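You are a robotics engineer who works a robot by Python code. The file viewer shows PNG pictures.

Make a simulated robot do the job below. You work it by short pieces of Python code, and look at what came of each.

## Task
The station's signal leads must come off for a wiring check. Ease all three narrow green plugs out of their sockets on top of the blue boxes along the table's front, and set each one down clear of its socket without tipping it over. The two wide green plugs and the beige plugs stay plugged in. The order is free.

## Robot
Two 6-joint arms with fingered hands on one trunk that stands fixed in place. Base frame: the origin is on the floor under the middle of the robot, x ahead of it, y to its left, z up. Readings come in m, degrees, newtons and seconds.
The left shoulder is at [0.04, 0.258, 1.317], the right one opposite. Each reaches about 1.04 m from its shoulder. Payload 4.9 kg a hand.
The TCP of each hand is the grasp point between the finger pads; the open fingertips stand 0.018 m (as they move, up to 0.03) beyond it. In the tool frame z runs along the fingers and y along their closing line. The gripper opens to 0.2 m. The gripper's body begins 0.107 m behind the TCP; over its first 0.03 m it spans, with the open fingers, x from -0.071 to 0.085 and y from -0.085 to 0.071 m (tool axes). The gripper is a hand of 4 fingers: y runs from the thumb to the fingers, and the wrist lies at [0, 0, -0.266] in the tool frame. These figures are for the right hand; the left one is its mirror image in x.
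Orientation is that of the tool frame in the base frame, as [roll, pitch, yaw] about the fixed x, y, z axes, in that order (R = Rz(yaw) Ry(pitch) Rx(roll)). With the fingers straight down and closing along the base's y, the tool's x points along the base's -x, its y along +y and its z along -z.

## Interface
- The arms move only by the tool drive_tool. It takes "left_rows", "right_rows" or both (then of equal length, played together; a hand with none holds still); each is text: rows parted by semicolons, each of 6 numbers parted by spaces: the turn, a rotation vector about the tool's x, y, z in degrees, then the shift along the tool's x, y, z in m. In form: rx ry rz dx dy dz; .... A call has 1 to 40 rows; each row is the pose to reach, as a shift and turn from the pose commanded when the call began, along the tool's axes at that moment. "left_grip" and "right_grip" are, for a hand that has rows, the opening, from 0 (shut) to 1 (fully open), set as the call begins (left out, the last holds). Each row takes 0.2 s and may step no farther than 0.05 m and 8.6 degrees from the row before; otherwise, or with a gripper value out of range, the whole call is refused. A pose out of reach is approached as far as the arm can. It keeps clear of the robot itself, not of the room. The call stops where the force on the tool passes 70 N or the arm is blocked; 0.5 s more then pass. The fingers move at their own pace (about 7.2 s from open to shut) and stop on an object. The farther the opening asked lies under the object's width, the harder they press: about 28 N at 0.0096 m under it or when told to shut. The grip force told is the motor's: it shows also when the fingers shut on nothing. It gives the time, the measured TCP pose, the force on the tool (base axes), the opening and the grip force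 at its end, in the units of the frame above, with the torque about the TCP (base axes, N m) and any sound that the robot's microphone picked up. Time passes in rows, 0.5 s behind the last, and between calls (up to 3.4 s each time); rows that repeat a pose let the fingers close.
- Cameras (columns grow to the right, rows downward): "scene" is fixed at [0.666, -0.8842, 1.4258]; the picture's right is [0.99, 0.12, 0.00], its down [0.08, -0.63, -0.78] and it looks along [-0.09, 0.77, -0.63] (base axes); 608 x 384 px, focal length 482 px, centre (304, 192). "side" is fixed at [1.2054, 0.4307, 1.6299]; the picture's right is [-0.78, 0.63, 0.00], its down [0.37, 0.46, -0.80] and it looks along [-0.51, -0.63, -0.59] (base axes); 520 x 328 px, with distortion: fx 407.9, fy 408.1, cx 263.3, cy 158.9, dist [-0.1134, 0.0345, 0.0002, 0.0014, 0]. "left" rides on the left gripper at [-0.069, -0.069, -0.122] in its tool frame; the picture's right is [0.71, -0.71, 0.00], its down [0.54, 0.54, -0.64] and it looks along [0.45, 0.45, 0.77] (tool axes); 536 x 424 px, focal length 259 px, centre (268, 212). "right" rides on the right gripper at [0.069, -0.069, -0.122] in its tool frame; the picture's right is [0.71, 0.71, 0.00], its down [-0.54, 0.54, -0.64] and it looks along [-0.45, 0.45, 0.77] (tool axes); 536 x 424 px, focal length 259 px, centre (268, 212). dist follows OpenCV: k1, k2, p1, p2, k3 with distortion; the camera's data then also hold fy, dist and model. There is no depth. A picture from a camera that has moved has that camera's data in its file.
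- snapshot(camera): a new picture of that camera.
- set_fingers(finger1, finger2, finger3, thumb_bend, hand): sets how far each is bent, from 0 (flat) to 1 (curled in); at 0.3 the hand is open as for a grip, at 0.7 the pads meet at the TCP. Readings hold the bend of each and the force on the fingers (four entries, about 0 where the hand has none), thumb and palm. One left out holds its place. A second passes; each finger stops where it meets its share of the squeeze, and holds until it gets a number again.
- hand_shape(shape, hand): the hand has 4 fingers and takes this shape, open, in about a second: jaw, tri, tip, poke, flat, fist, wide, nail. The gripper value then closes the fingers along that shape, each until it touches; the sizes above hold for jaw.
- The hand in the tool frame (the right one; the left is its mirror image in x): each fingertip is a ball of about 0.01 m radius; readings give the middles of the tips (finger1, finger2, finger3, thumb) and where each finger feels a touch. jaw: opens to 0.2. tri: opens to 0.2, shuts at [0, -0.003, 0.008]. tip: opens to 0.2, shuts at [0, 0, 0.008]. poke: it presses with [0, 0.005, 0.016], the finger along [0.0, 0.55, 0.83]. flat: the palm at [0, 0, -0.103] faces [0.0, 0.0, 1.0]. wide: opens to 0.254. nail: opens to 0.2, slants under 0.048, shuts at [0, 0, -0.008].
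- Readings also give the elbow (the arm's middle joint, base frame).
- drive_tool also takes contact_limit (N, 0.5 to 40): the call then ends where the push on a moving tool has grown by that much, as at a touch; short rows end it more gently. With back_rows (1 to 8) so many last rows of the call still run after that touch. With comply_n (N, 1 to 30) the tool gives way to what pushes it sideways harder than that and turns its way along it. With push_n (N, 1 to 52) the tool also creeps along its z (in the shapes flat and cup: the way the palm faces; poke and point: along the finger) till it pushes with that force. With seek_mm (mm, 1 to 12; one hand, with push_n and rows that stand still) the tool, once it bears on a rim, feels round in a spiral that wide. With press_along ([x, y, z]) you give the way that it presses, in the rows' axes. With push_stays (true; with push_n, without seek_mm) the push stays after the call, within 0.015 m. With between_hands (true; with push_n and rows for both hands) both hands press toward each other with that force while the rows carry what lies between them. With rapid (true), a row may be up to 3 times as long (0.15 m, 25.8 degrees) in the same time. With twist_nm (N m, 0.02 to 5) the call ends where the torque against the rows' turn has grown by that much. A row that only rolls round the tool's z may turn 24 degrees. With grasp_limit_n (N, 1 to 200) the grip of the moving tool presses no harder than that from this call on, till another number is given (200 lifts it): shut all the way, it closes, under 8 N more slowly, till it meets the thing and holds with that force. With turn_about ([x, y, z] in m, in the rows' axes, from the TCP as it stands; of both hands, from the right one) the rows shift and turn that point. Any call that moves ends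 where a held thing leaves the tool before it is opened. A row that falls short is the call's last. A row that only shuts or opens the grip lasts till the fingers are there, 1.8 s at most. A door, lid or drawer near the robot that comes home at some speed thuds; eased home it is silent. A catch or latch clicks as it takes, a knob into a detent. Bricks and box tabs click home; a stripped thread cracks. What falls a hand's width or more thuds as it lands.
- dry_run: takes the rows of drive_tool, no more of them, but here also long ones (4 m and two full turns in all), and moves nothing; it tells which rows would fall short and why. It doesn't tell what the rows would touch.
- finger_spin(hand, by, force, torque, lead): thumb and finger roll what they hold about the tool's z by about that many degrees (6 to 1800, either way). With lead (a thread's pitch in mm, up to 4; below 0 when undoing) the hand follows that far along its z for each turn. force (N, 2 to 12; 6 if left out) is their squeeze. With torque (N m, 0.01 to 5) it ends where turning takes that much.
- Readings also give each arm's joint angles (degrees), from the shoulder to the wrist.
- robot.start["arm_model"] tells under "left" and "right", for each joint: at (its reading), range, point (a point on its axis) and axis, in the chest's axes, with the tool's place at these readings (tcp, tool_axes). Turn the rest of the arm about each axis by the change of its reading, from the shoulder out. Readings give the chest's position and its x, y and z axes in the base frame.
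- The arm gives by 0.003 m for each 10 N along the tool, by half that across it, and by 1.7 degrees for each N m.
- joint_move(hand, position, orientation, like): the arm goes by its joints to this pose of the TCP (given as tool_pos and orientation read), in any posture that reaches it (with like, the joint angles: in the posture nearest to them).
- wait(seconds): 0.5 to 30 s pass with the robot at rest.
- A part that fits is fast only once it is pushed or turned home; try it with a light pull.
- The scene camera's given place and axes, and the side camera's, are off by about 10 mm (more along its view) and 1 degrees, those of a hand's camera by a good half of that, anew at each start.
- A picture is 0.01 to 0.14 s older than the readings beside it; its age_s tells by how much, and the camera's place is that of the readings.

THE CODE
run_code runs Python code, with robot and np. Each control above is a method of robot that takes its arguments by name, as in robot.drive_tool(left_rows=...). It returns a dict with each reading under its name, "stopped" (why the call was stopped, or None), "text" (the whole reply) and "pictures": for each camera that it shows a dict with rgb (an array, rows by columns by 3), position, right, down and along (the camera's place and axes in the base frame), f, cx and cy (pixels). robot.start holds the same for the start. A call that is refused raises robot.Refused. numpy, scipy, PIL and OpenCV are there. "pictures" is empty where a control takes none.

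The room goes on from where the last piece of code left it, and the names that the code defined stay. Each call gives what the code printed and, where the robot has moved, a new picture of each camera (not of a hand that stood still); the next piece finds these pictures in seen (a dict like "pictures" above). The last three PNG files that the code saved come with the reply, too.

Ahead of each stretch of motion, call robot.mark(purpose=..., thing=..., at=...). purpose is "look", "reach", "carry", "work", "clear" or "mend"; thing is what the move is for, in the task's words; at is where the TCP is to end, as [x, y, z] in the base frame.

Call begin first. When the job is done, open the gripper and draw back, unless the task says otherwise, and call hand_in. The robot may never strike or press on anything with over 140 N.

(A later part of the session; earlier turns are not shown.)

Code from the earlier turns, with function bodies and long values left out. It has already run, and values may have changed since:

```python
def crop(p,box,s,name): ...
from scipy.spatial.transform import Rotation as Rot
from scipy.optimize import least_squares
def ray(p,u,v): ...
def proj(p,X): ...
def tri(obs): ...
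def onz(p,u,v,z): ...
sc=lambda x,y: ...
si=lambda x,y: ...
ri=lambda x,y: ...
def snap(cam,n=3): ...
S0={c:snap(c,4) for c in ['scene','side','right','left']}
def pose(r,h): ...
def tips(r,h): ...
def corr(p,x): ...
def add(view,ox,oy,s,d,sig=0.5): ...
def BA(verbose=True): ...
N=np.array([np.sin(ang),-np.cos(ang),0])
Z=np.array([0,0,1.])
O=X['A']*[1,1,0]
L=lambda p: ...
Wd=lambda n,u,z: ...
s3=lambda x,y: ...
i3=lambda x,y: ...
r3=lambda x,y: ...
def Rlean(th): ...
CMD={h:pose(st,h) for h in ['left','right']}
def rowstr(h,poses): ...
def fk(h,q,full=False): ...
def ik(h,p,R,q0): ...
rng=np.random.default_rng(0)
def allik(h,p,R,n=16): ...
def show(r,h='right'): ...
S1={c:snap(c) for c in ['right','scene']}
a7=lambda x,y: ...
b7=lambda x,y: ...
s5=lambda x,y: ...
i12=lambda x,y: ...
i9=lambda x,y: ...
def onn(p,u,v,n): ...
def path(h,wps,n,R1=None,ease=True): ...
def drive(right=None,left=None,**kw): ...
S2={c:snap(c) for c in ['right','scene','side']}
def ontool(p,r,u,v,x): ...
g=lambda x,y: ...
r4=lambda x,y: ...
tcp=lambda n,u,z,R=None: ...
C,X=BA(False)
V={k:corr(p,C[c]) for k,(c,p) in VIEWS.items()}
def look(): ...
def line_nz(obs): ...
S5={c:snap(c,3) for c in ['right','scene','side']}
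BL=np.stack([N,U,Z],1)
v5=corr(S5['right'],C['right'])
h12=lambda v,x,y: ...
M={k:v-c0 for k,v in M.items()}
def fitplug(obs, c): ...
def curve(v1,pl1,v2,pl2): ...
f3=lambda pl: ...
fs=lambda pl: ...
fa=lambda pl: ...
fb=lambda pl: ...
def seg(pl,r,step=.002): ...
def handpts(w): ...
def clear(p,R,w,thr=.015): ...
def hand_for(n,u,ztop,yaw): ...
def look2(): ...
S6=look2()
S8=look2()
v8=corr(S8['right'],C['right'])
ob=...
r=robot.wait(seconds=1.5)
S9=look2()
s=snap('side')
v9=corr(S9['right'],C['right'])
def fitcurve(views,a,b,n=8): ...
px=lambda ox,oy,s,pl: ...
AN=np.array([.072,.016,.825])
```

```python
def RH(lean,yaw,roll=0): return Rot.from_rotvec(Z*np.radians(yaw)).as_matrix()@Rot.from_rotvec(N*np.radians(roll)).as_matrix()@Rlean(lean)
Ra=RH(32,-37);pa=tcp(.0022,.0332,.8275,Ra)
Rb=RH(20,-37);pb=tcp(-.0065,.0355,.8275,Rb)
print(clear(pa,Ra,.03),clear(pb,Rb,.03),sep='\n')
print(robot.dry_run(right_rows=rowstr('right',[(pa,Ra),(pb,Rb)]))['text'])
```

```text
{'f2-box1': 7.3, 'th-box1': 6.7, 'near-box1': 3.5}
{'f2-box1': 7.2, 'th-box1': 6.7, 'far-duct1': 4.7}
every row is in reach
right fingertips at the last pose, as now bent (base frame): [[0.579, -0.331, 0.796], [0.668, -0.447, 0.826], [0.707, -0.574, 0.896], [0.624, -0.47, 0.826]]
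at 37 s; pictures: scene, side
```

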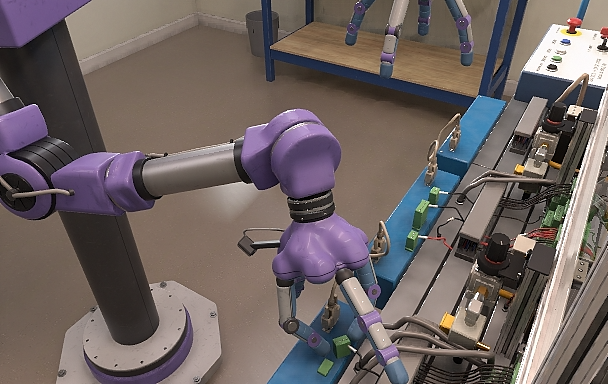

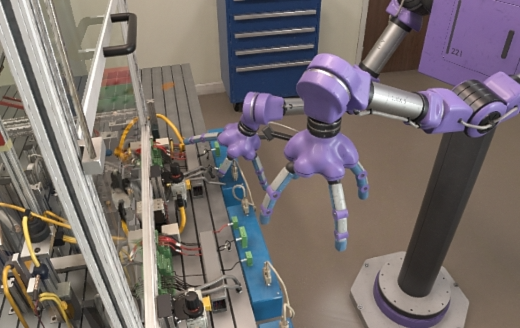

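```python
Ra=RH(31,-35);pa=tcp(.0025,.0335,.8278,Ra)
robot.mark(purpose='mend',thing='first narrow green plug',at=pa.tolist())
r=drive(path('right',[pa],4,Ra))
r=drive([(pa,Ra)],right_grip=0.06,grasp_limit_n=10)
print(r['right_bend'])
S10=look2();r10=r
```

```text
t 38.0 stop None L [0.0008 0.0347 0.8339] rot [ 12.8 -18.3  32.8] F(n,u,z) [ 0.3 -0.8 -0.9] w 0.03 gf 0.0 [0.0, 0.0, 0.0, 0.1, 0.0, 0.0]
   tips [[0.0194, 0.0521, 0.8274], [-0.0106, 0.0115, 0.8275]] q [19.3, 11.5, 0.0, 86.7, 19.7, -108.3, 0.8] []
t 39.3 stop None L [0.0009 0.0349 0.834 ] rot [ 12.7 -18.4  32.8] F(n,u,z) [-0.3 -0.1  0. ] w 0.0199 gf 9.7 [0.1, 8.9, 0.1, 0.1, 8.8, 0.0]
   tips [[0.0141, 0.0476, 0.8276], [-0.0066, 0.0188, 0.8288]] q [19.3, 11.5, 0.0, 86.7, 19.7, -108.3, 0.7] ['left_mean force: [-0.14, 0.19, -0.19]', 'right_mean force: [0.06, 0.23, 0.28]', 'right_touch: [-, [-0.0002, 0.0097, 0.0069], -, [-0.0002, -0.011, 0.0071]]']
[0.14, 0.67, 0.14, 0.66]
scene crop origin 299 303 x12
at 39 s; pictures: scene, right, side, a.png, c.png, b.png
```

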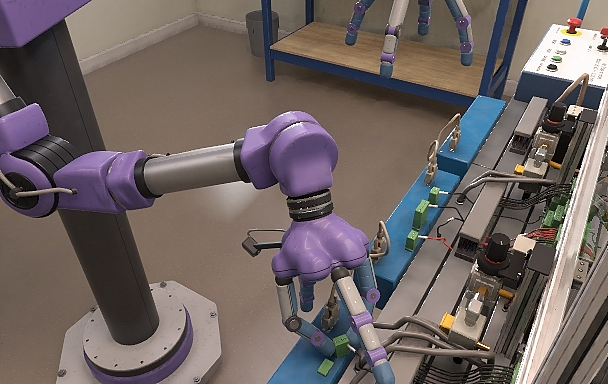

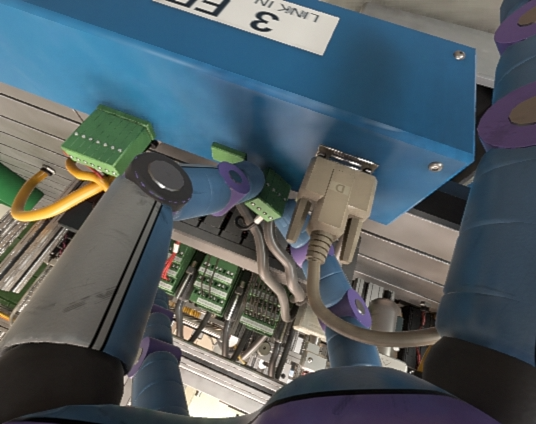

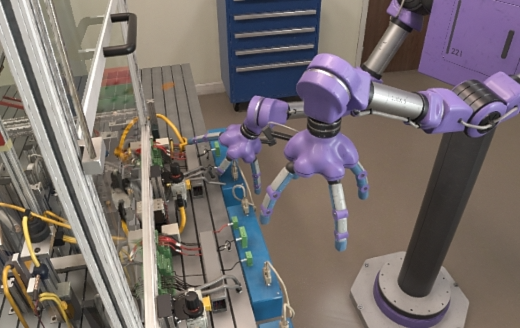

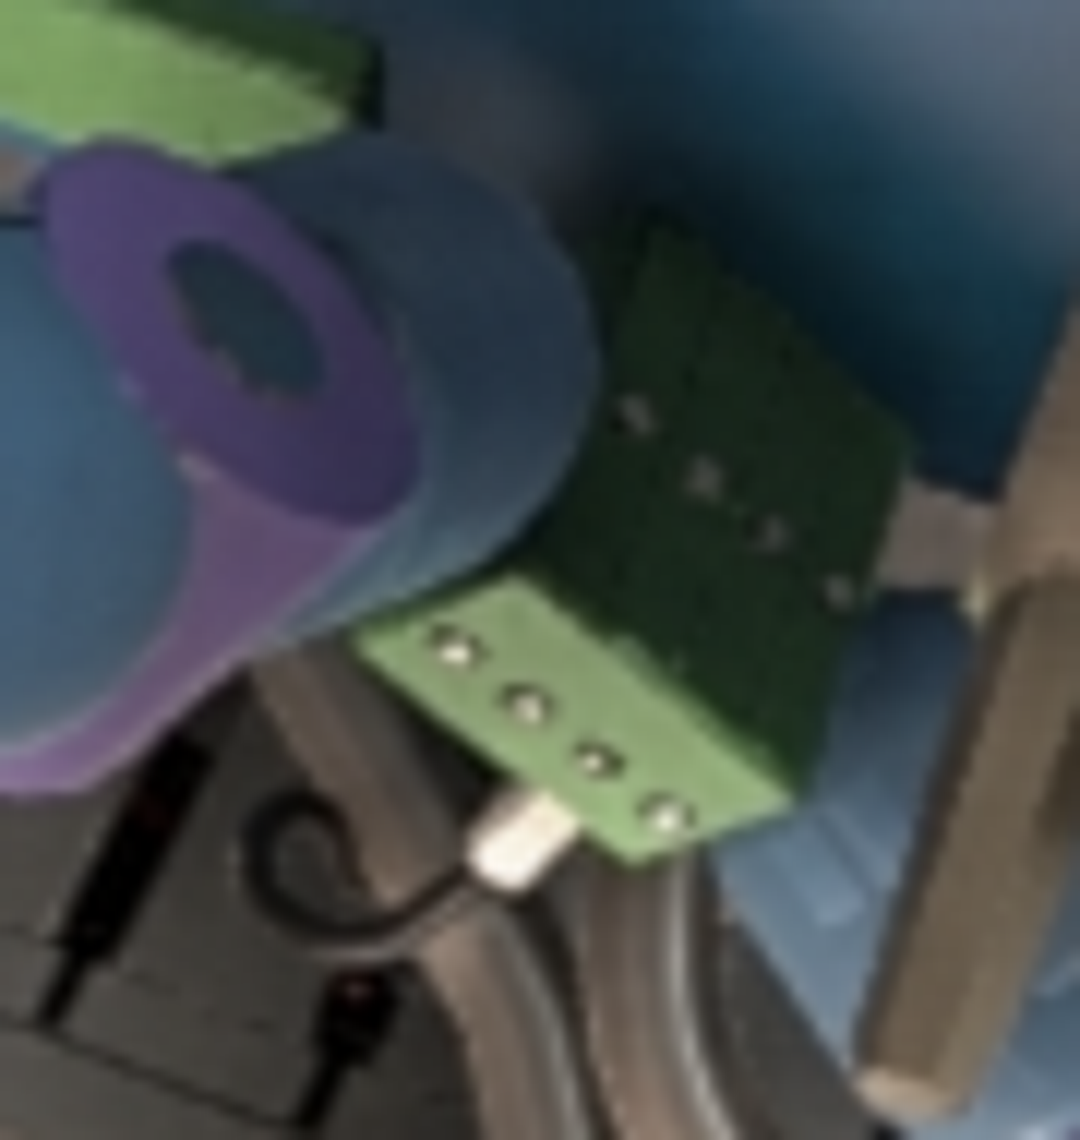

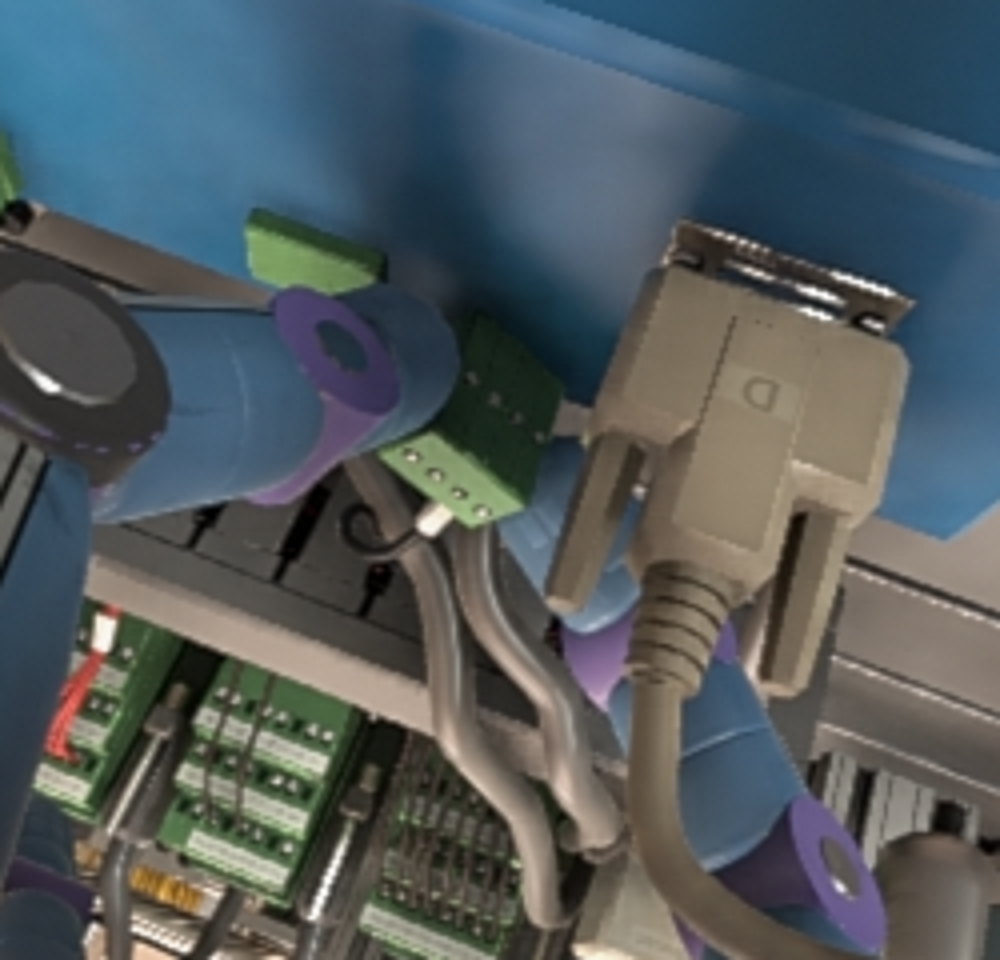

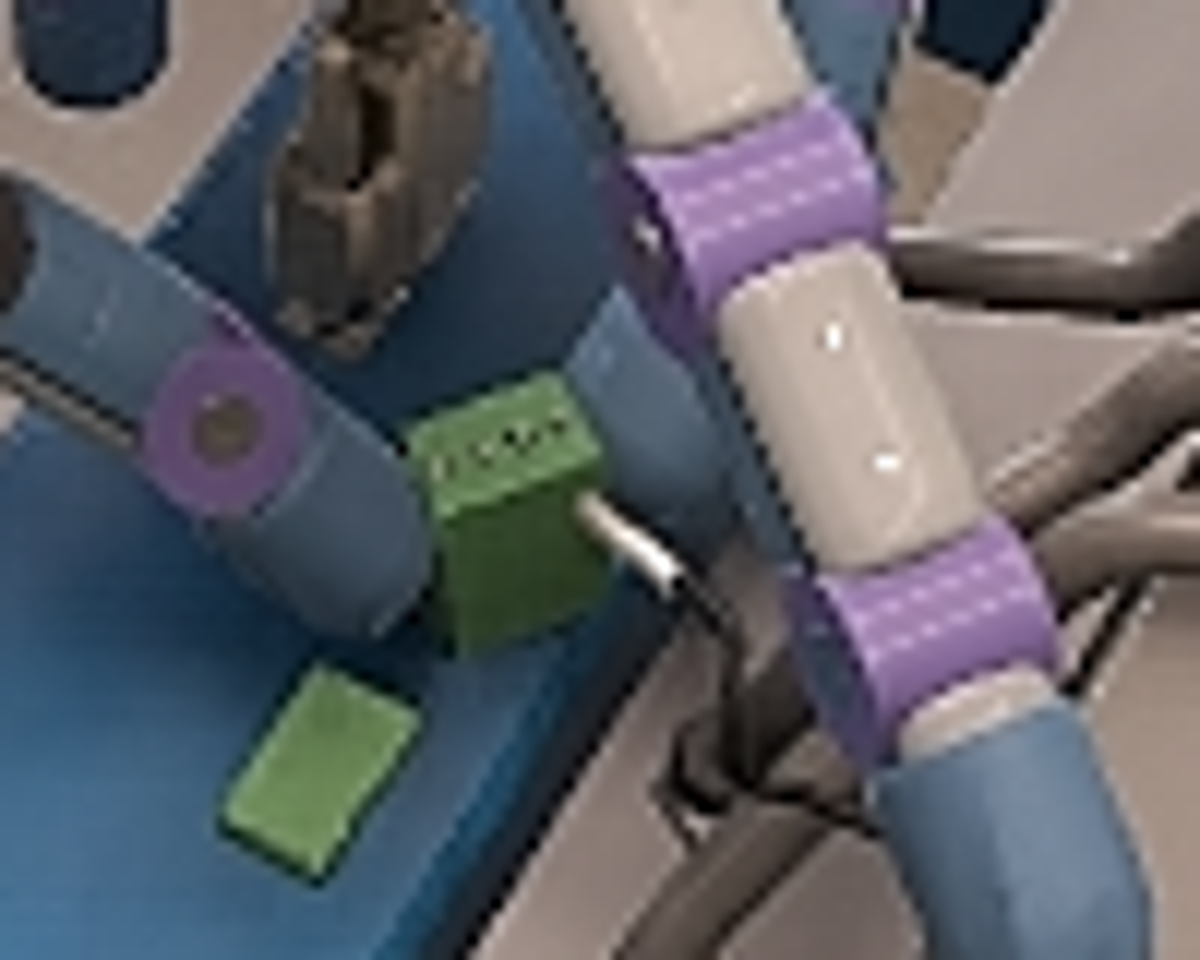

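```python
v10=corr(S10['right'],C['right'])
ob=[(k,)+h12(v10,*q) for k,q in {'s0':(455,650),'s1':(527,706),'s2':(597,761),'s3':(667,816),'f0':(634,413),'f1':(703,473),'f2':(771,532),'f3':(840,590),'b0':(655,215),'b1':(912,438),'tb1':(632,866),'tf1':(800,797),'tb0':(350,642)}.items()]
pp,Rp=fitplug(ob,[0,.036,.836])
ph,Rh=pose(r10,'right');GR=(Rh.T@(pp-ph),Rh.T@Rp)
off=CMD['right'][0]-ph;print(off)
p,R=hand_for(-.0062,.0358,.834,-35);print(clear(p,R,.03),np.degrees(np.arccos(-R[2,2])))
p=p+off
ps=path('right',[(CMD['right'][0]+p)/2+.003*Z,p+.003*Z],7,R)+[(p+dz*Z,R) for dz in(.002,.001,0)]
robot.mark(purpose='mend',thing='first narrow green plug',at=p.tolist())
r=drive(ps)
S11=look2();r11=r
```

```text
top centre [-0.0012  0.0344  0.8368] euler n,u,z [  1.4 -10.6 -35.9] off [0. 0.] rms 0.20770375618586978
[-0.0012  0.0016  0.0007]
{'f2-box1': 2.6, 'th-box1': 3.1, 'far-duct1': 1.1} 20.3054159925537
t 41.7 stop None L [-0.0046  0.0374  0.8316] rot [10.7 -7.9 32.5] F(n,u,z) [-0.4  0.5  2. ] w 0.0202 gf 9.7 [0.0, 9.1, 0.1, 0.0, 9.2, 0.0]
   tips [[0.0073, 0.0509, 0.8242], [-0.0127, 0.0216, 0.8264]] q [23.5, 14.8, 0.0, 82.6, 35.8, -117.8, 3.3] ['right_touch: [-, [0.0004, 0.0093, 0.0062], -, [0.0003, -0.0106, 0.0067]]']
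scene crop origin 296 301 x12
at 42 s; pictures: scene, right, side, a.png, c.png, b.png
```

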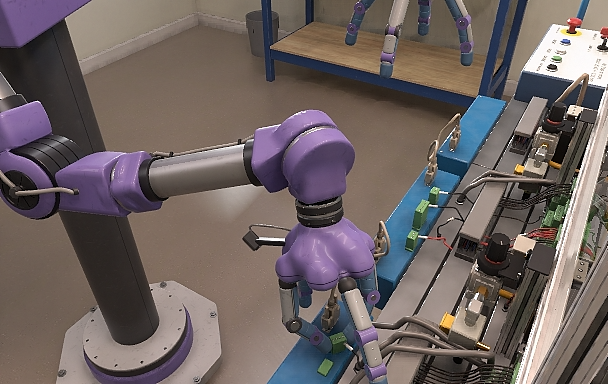

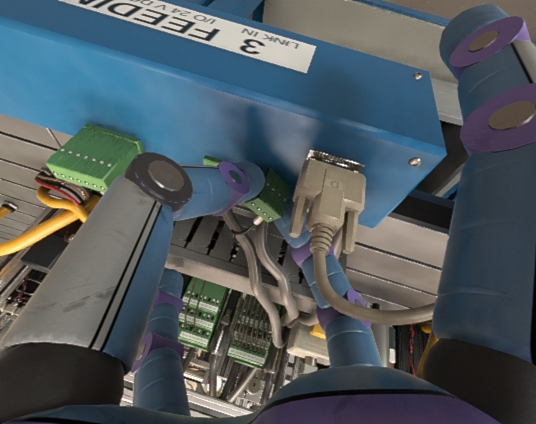

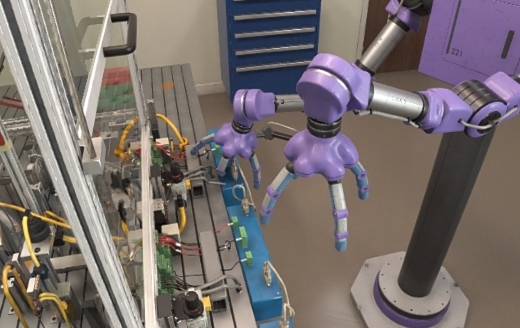

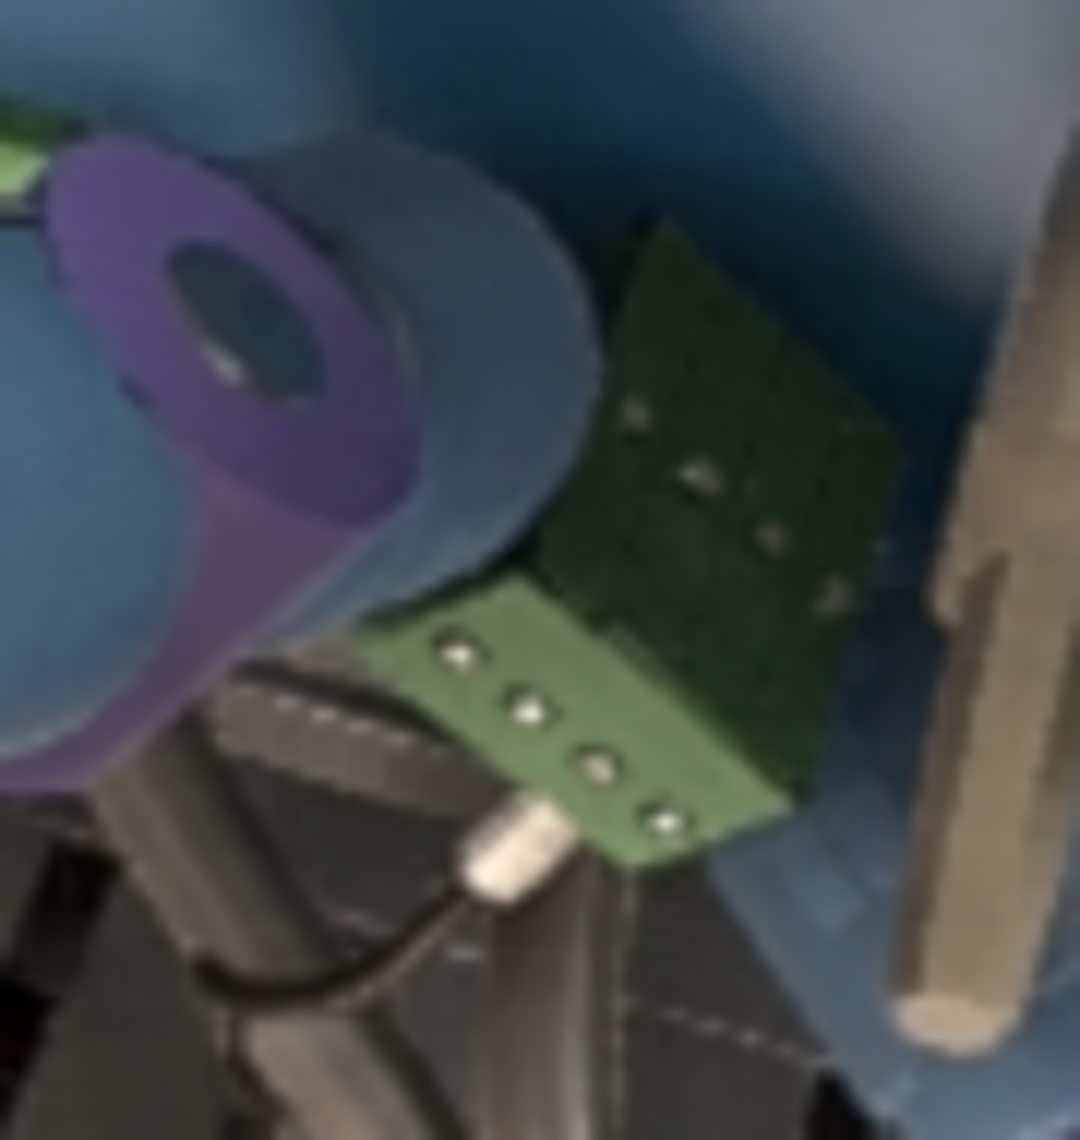

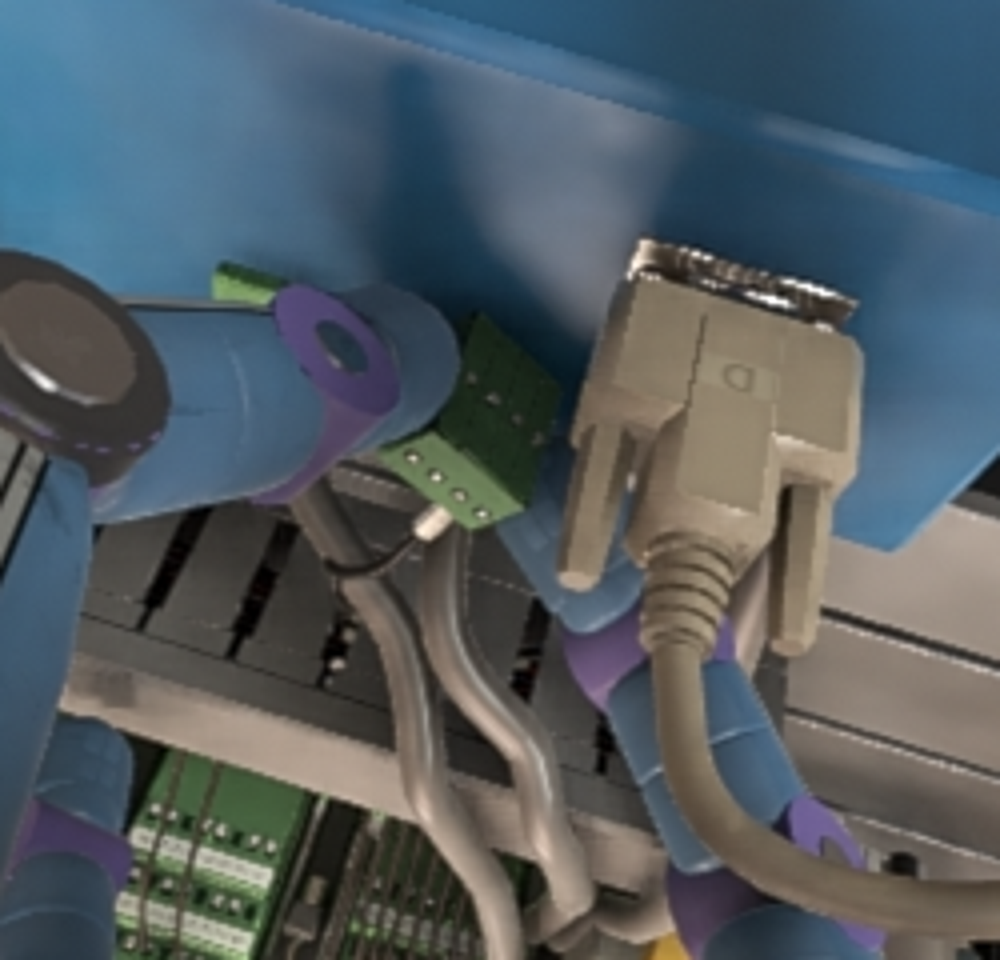

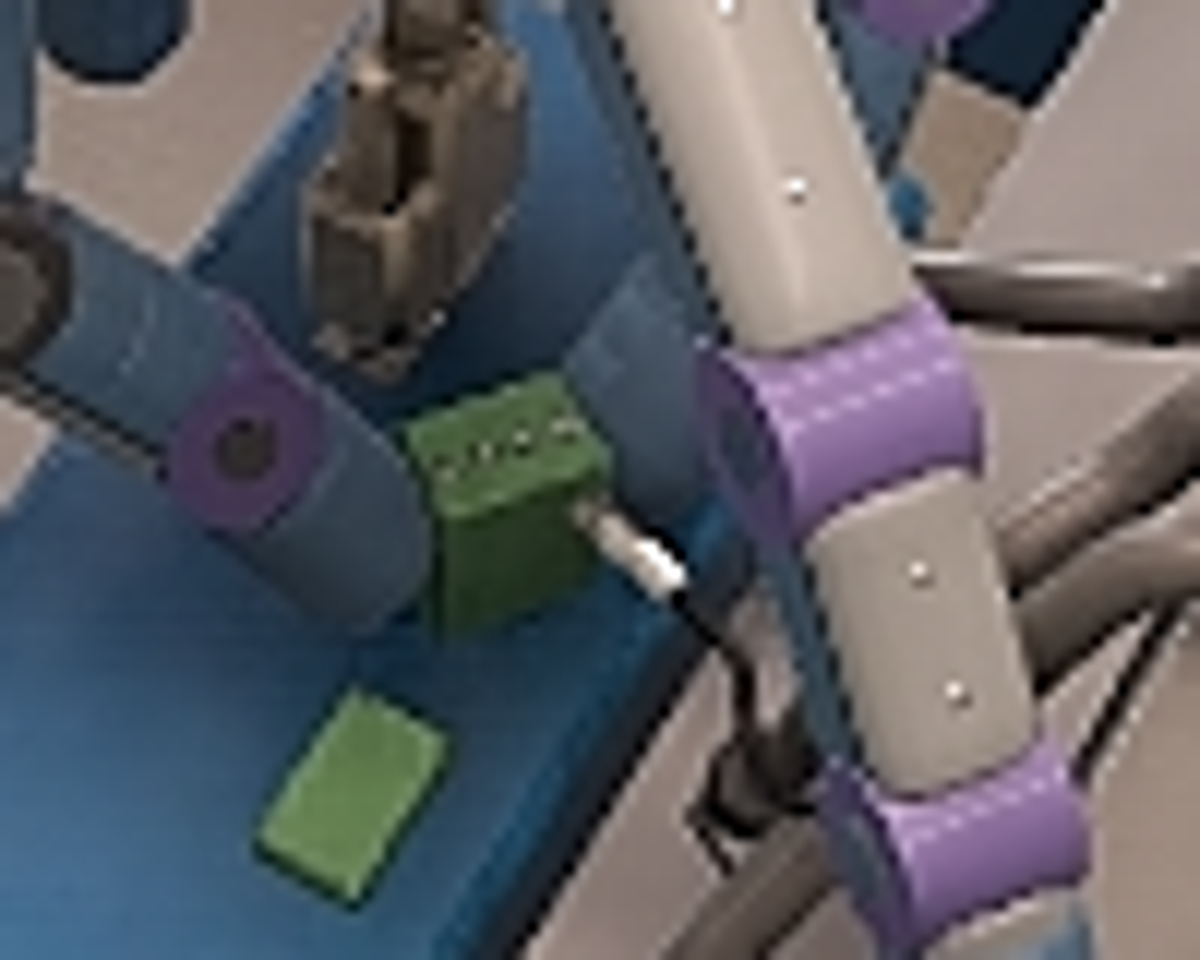

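```python
robot.mark(purpose='clear',thing='first narrow green plug',at=(CMD['right'][0]+.05*Z).tolist())
r=drive([CMD['right']],right_grip=0.15)
S12=look2();r12=r
```

```text
t 43.0 stop None L [-0.0062  0.0376  0.8317] rot [10.7 -7.9 32.5] F(n,u,z) [ 0.6  0.3 -0.2] w 0.0294 gf 0.1 [0.0, 0.0, 0.0, 0.0, 0.0, 0.1]
   tips [[0.0103, 0.0567, 0.8235], [-0.0174, 0.0161, 0.8251]] q [23.5, 14.7, 0.0, 82.5, 35.7, -117.6, 3.3] ['left_mean force: [-0.23, 0.08, 0.03]', 'right_mean force: [-0.02, 0.1, 0.86]']
scene crop origin 296 301 x12
at 43 s; pictures: scene, right, side, a.png, c.png, b.png
```

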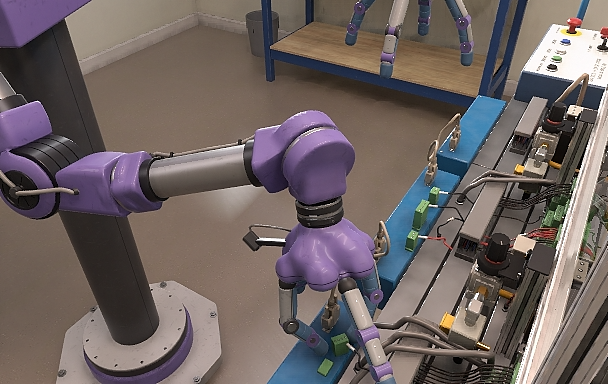

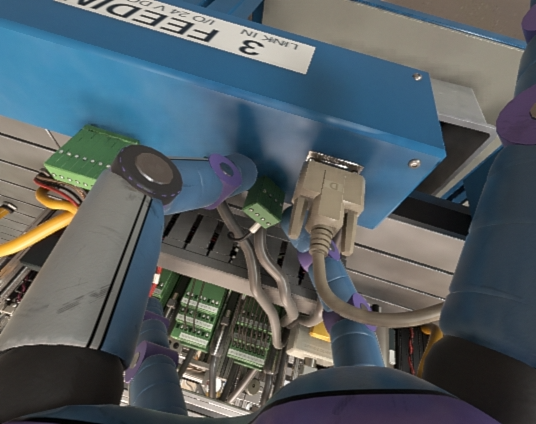

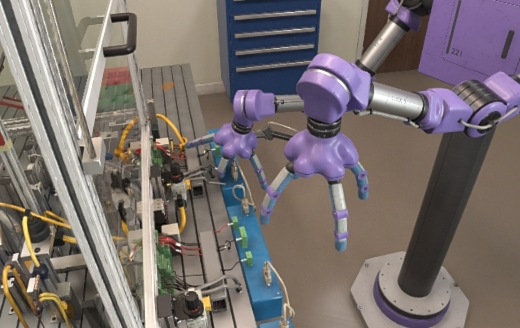

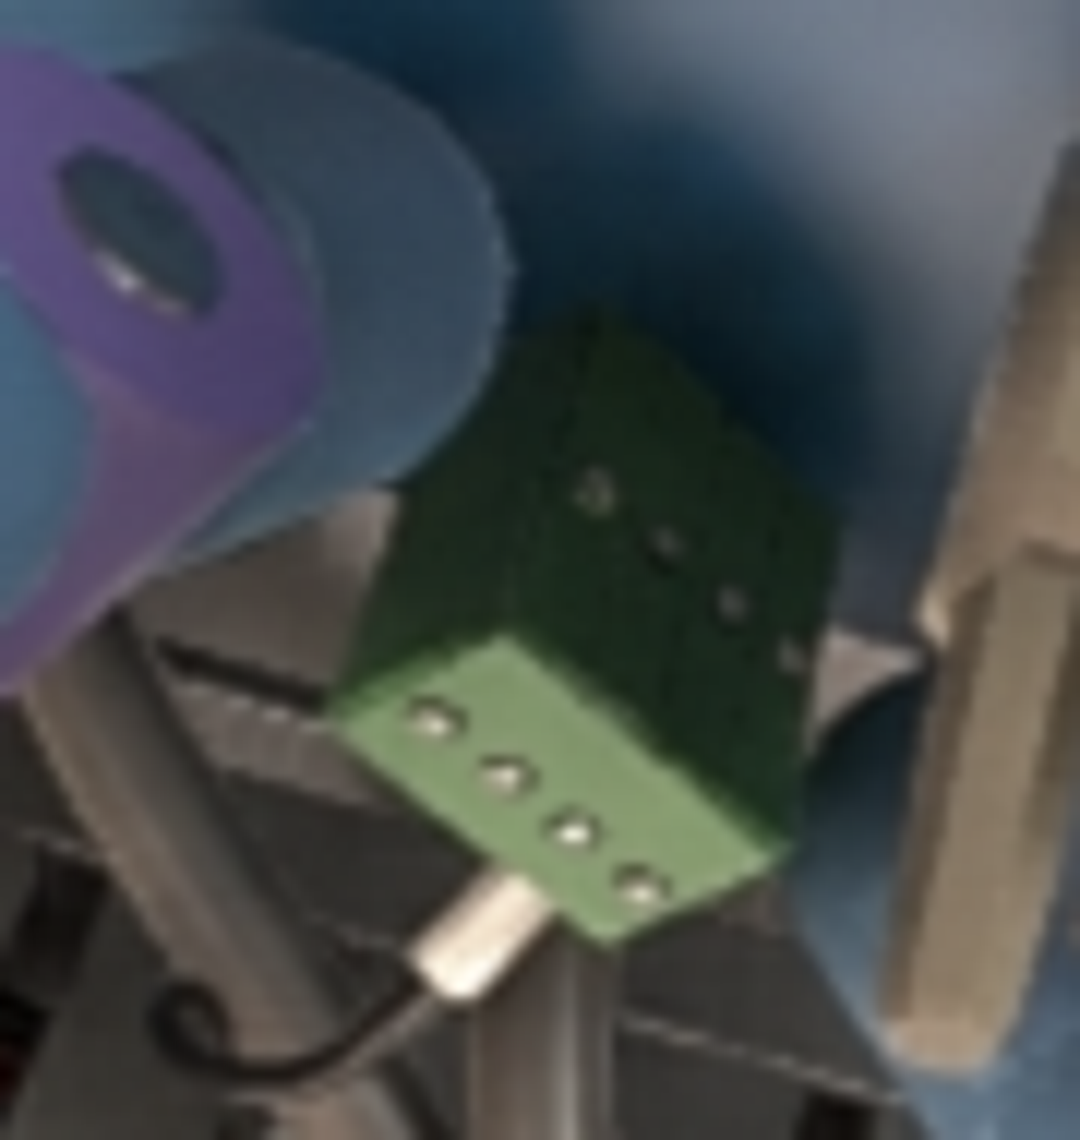

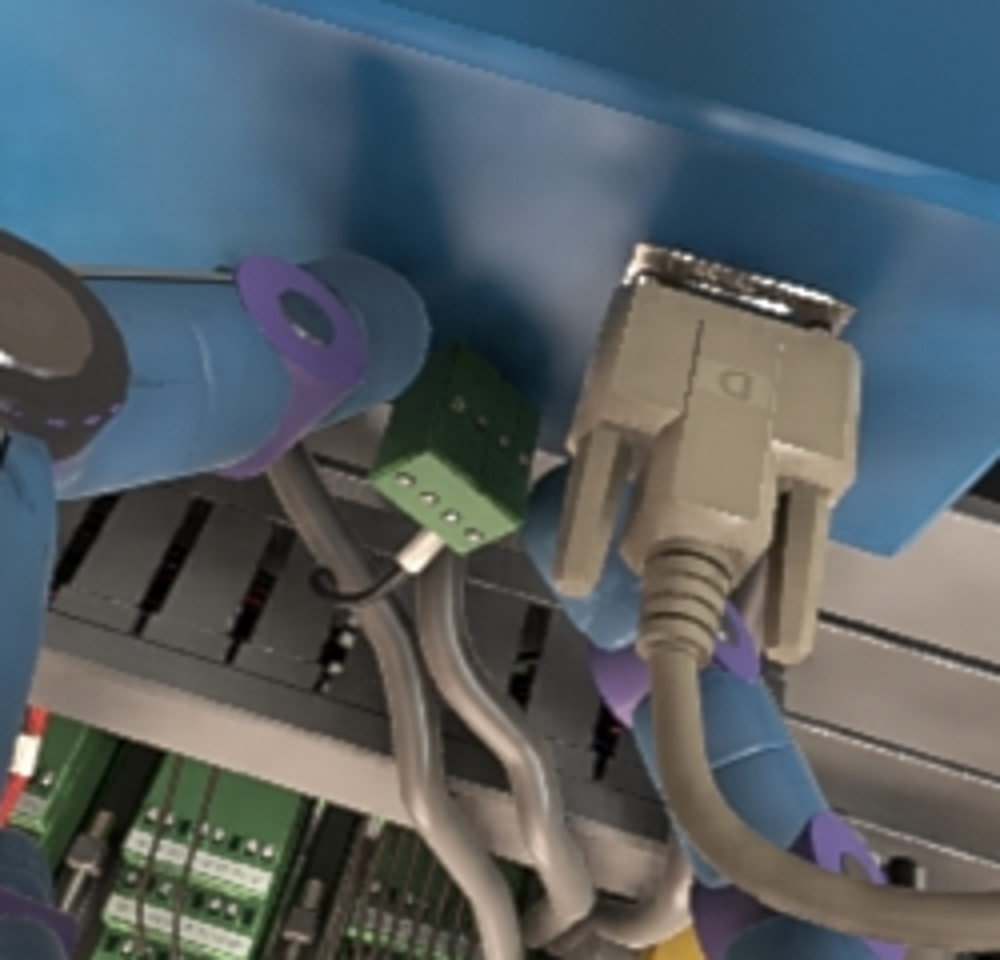

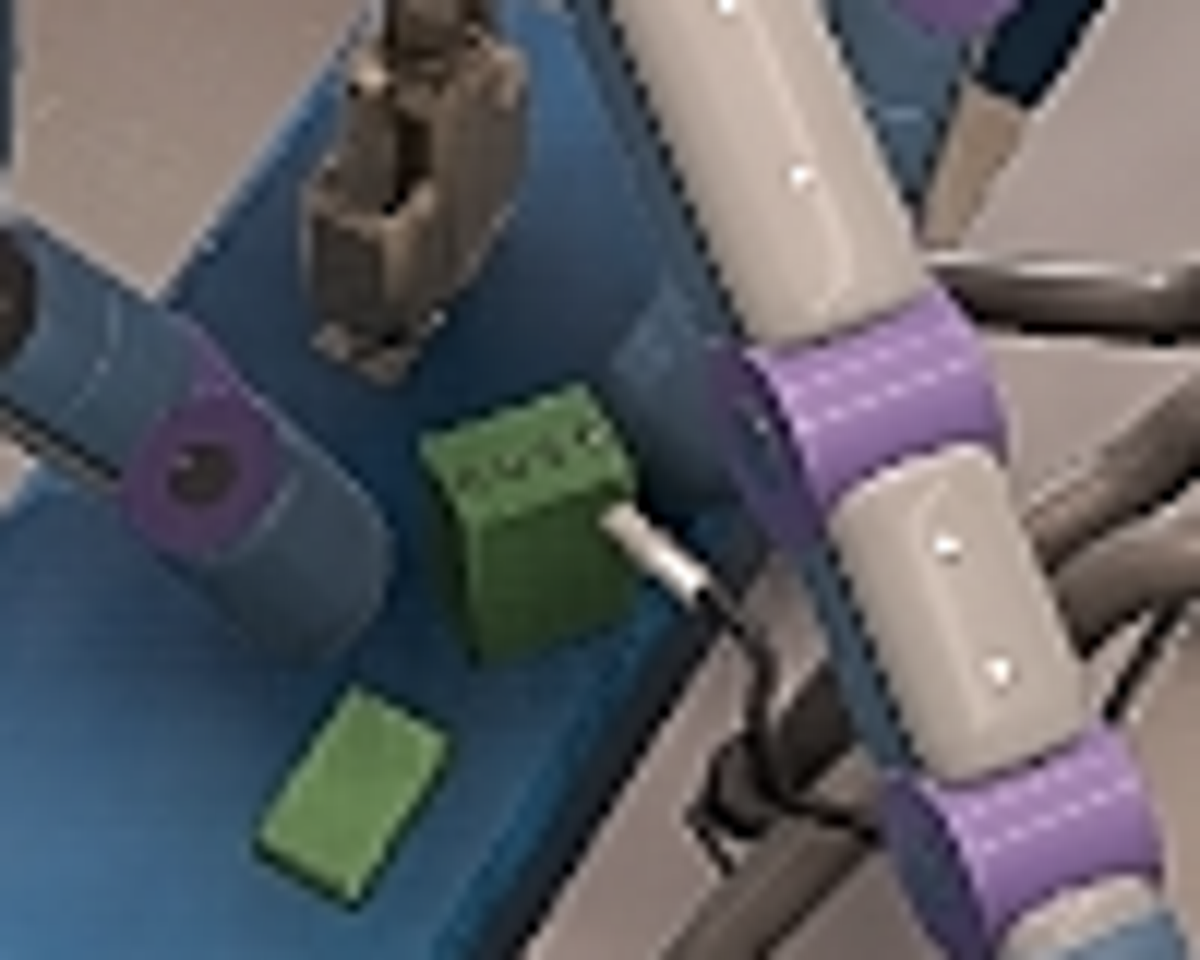

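```python
v12=corr(S12['right'],C['right'])
ob=[(k,)+h12(v12,*q) for k,q in {'s0':(435,718),'s1':(507,776),'s2':(573,831),'s3':(640,887),'f0':(597,488),'f1':(665,543),'f2':(731,602),'f3':(795,657),'b0':(596,298),'b1':(842,525),'tb1':(607,945),'tf1':(790,857),'tb0':(327,718),'tf0':(505,630)}.items()]
fitplug(ob,[0,.036,.836])
ob+=[(k,V['sc0'],296+q[0]/12,301+q[1]/12) for k,q in {'s0':(472,478),'s3':(593,436),'tf1':(580,382),'tb1':(635,468),'tf0':(420,440),'tb0':(470,522)}.items()]
fitplug(ob,[0,.036,.836])
v11=corr(S11['right'],C['right'])
ob=[(k,)+h12(v11,*q) for k,q in {'s0':(457,653),'s1':(528,711),'s2':(599,766),'s3':(666,821),'f0':(634,413),'f1':(700,474),'f2':(769,536),'f3':(835,597),'b0':(660,215),'b1':(905,445),'tb1':(634,873),'tf1':(800,800)}.items()]
fitplug(ob,[0,.036,.836]);
```

```text
top centre [-0.0022  0.0378  0.8353] euler n,u,z [ -0.   -8.2 -36.3] off [0. 0.] rms 0.18587224803771388
top centre [-0.0018  0.0378  0.835 ] euler n,u,z [ -0.1  -8.  -36.2] off [ 0.4258 -1.2434] rms 0.18861837349186827
top centre [-0.0058  0.037   0.8347] euler n,u,z [  0.2  -1.8 -35.5] off [0. 0.] rms 0.24863764932893617
at 43 s; pictures: none, as the robot has not moved
```

```python
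crop(S0['scene'],(365,190,545,300),8,'a.png')
crop(S0['side'],(150,175,265,295),10,'b.png')
crop(S1['right'],(270,185,415,300),9,'c.png')
```

```text
at 43 s; pictures: a.png, b.png, c.png
```

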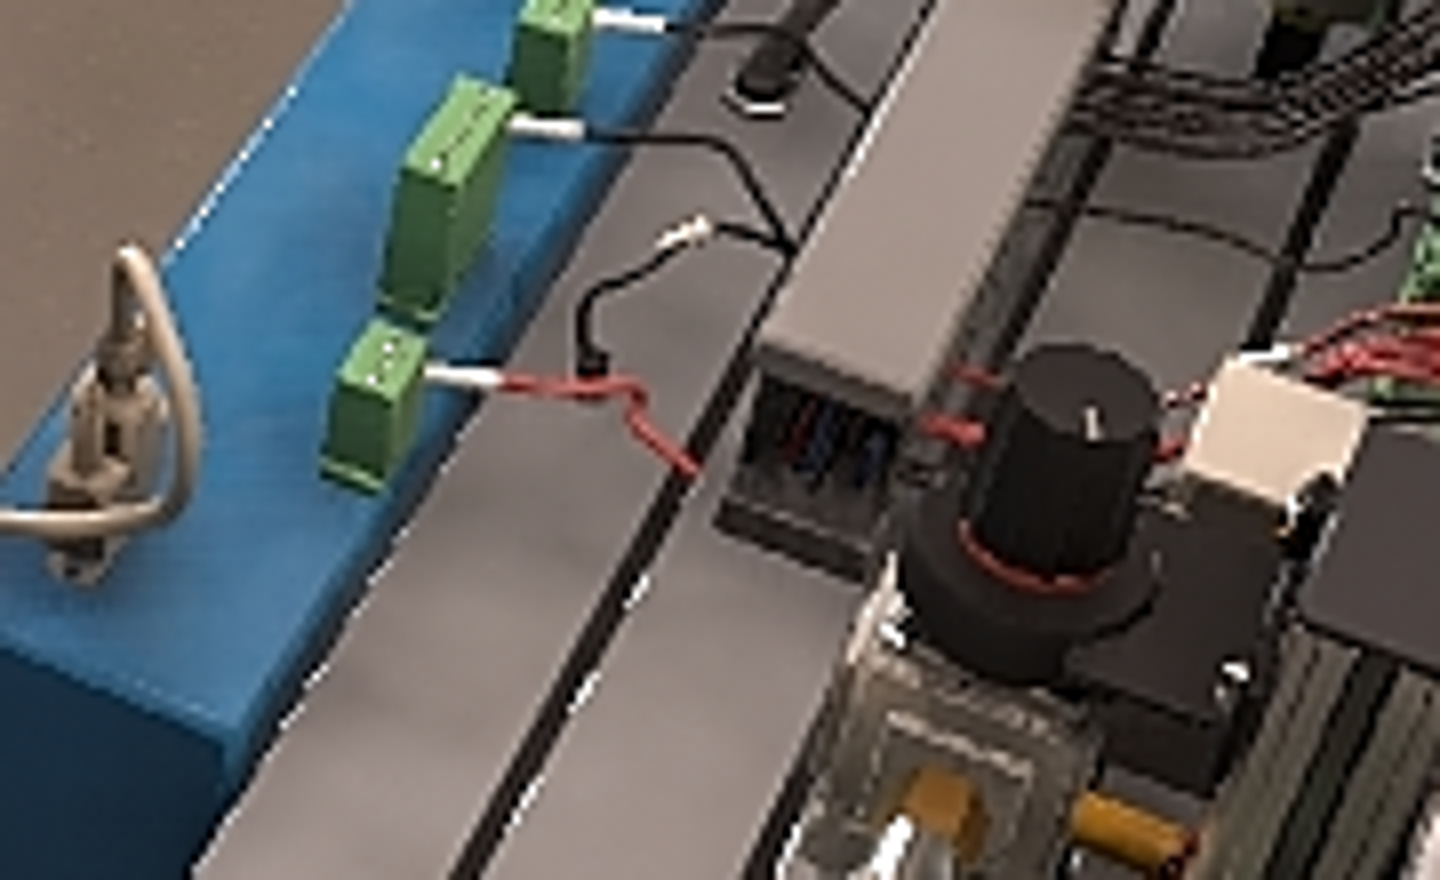

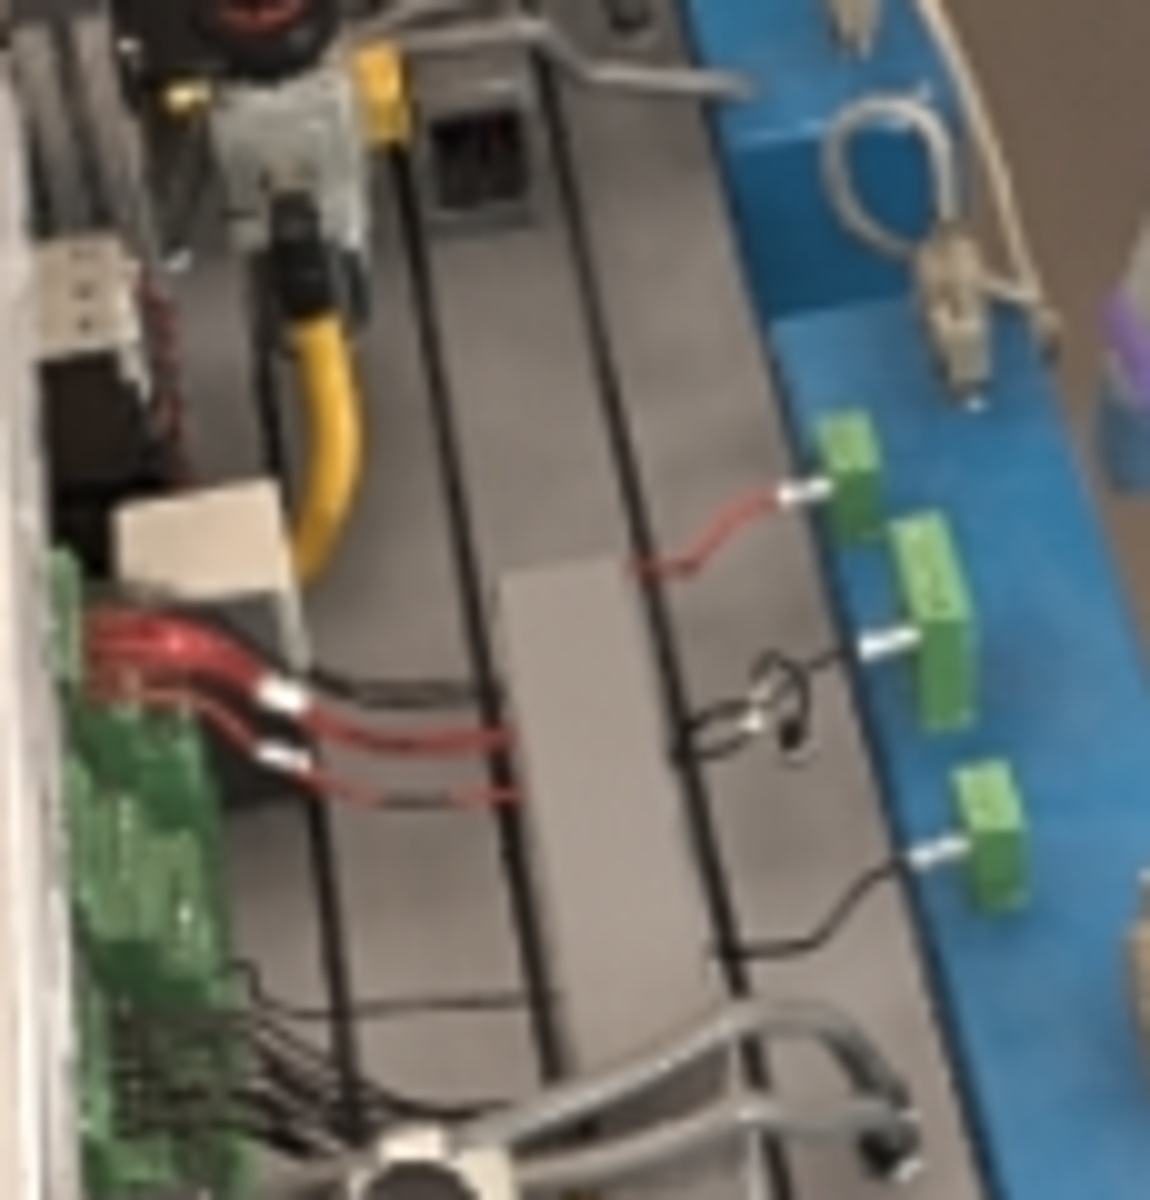

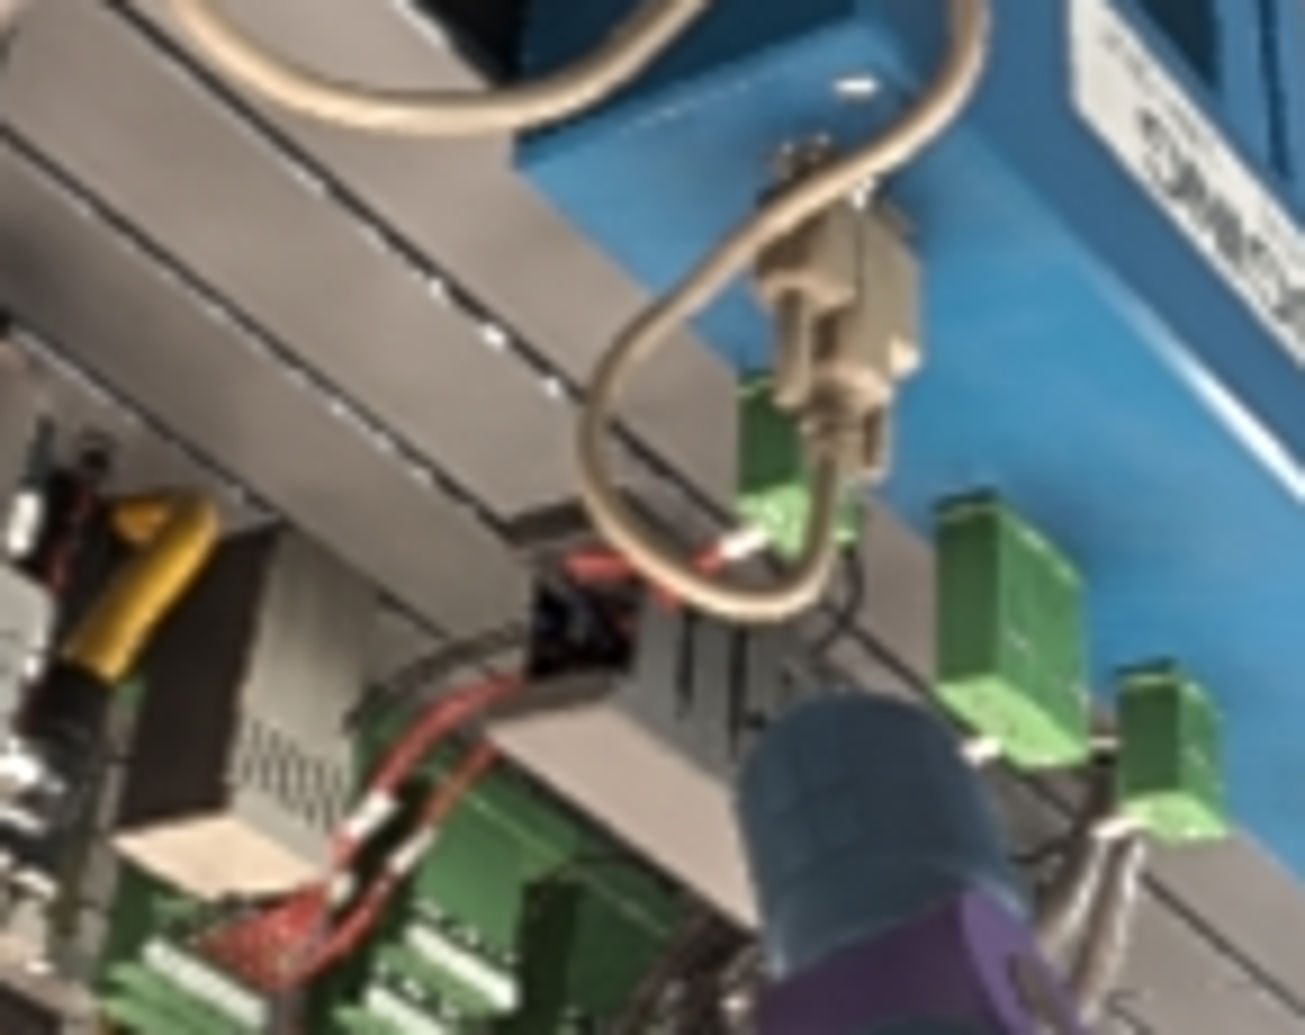

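```python
crop(S2['right'],(350,240,470,360),10,'a.png')
crop(S0['right'],(255,215,370,330),10,'b.png')
crop(S5['right'],(350,270,450,380),10,'c.png')
```

```text
at 43 s; pictures: a.png, b.png, c.png
```

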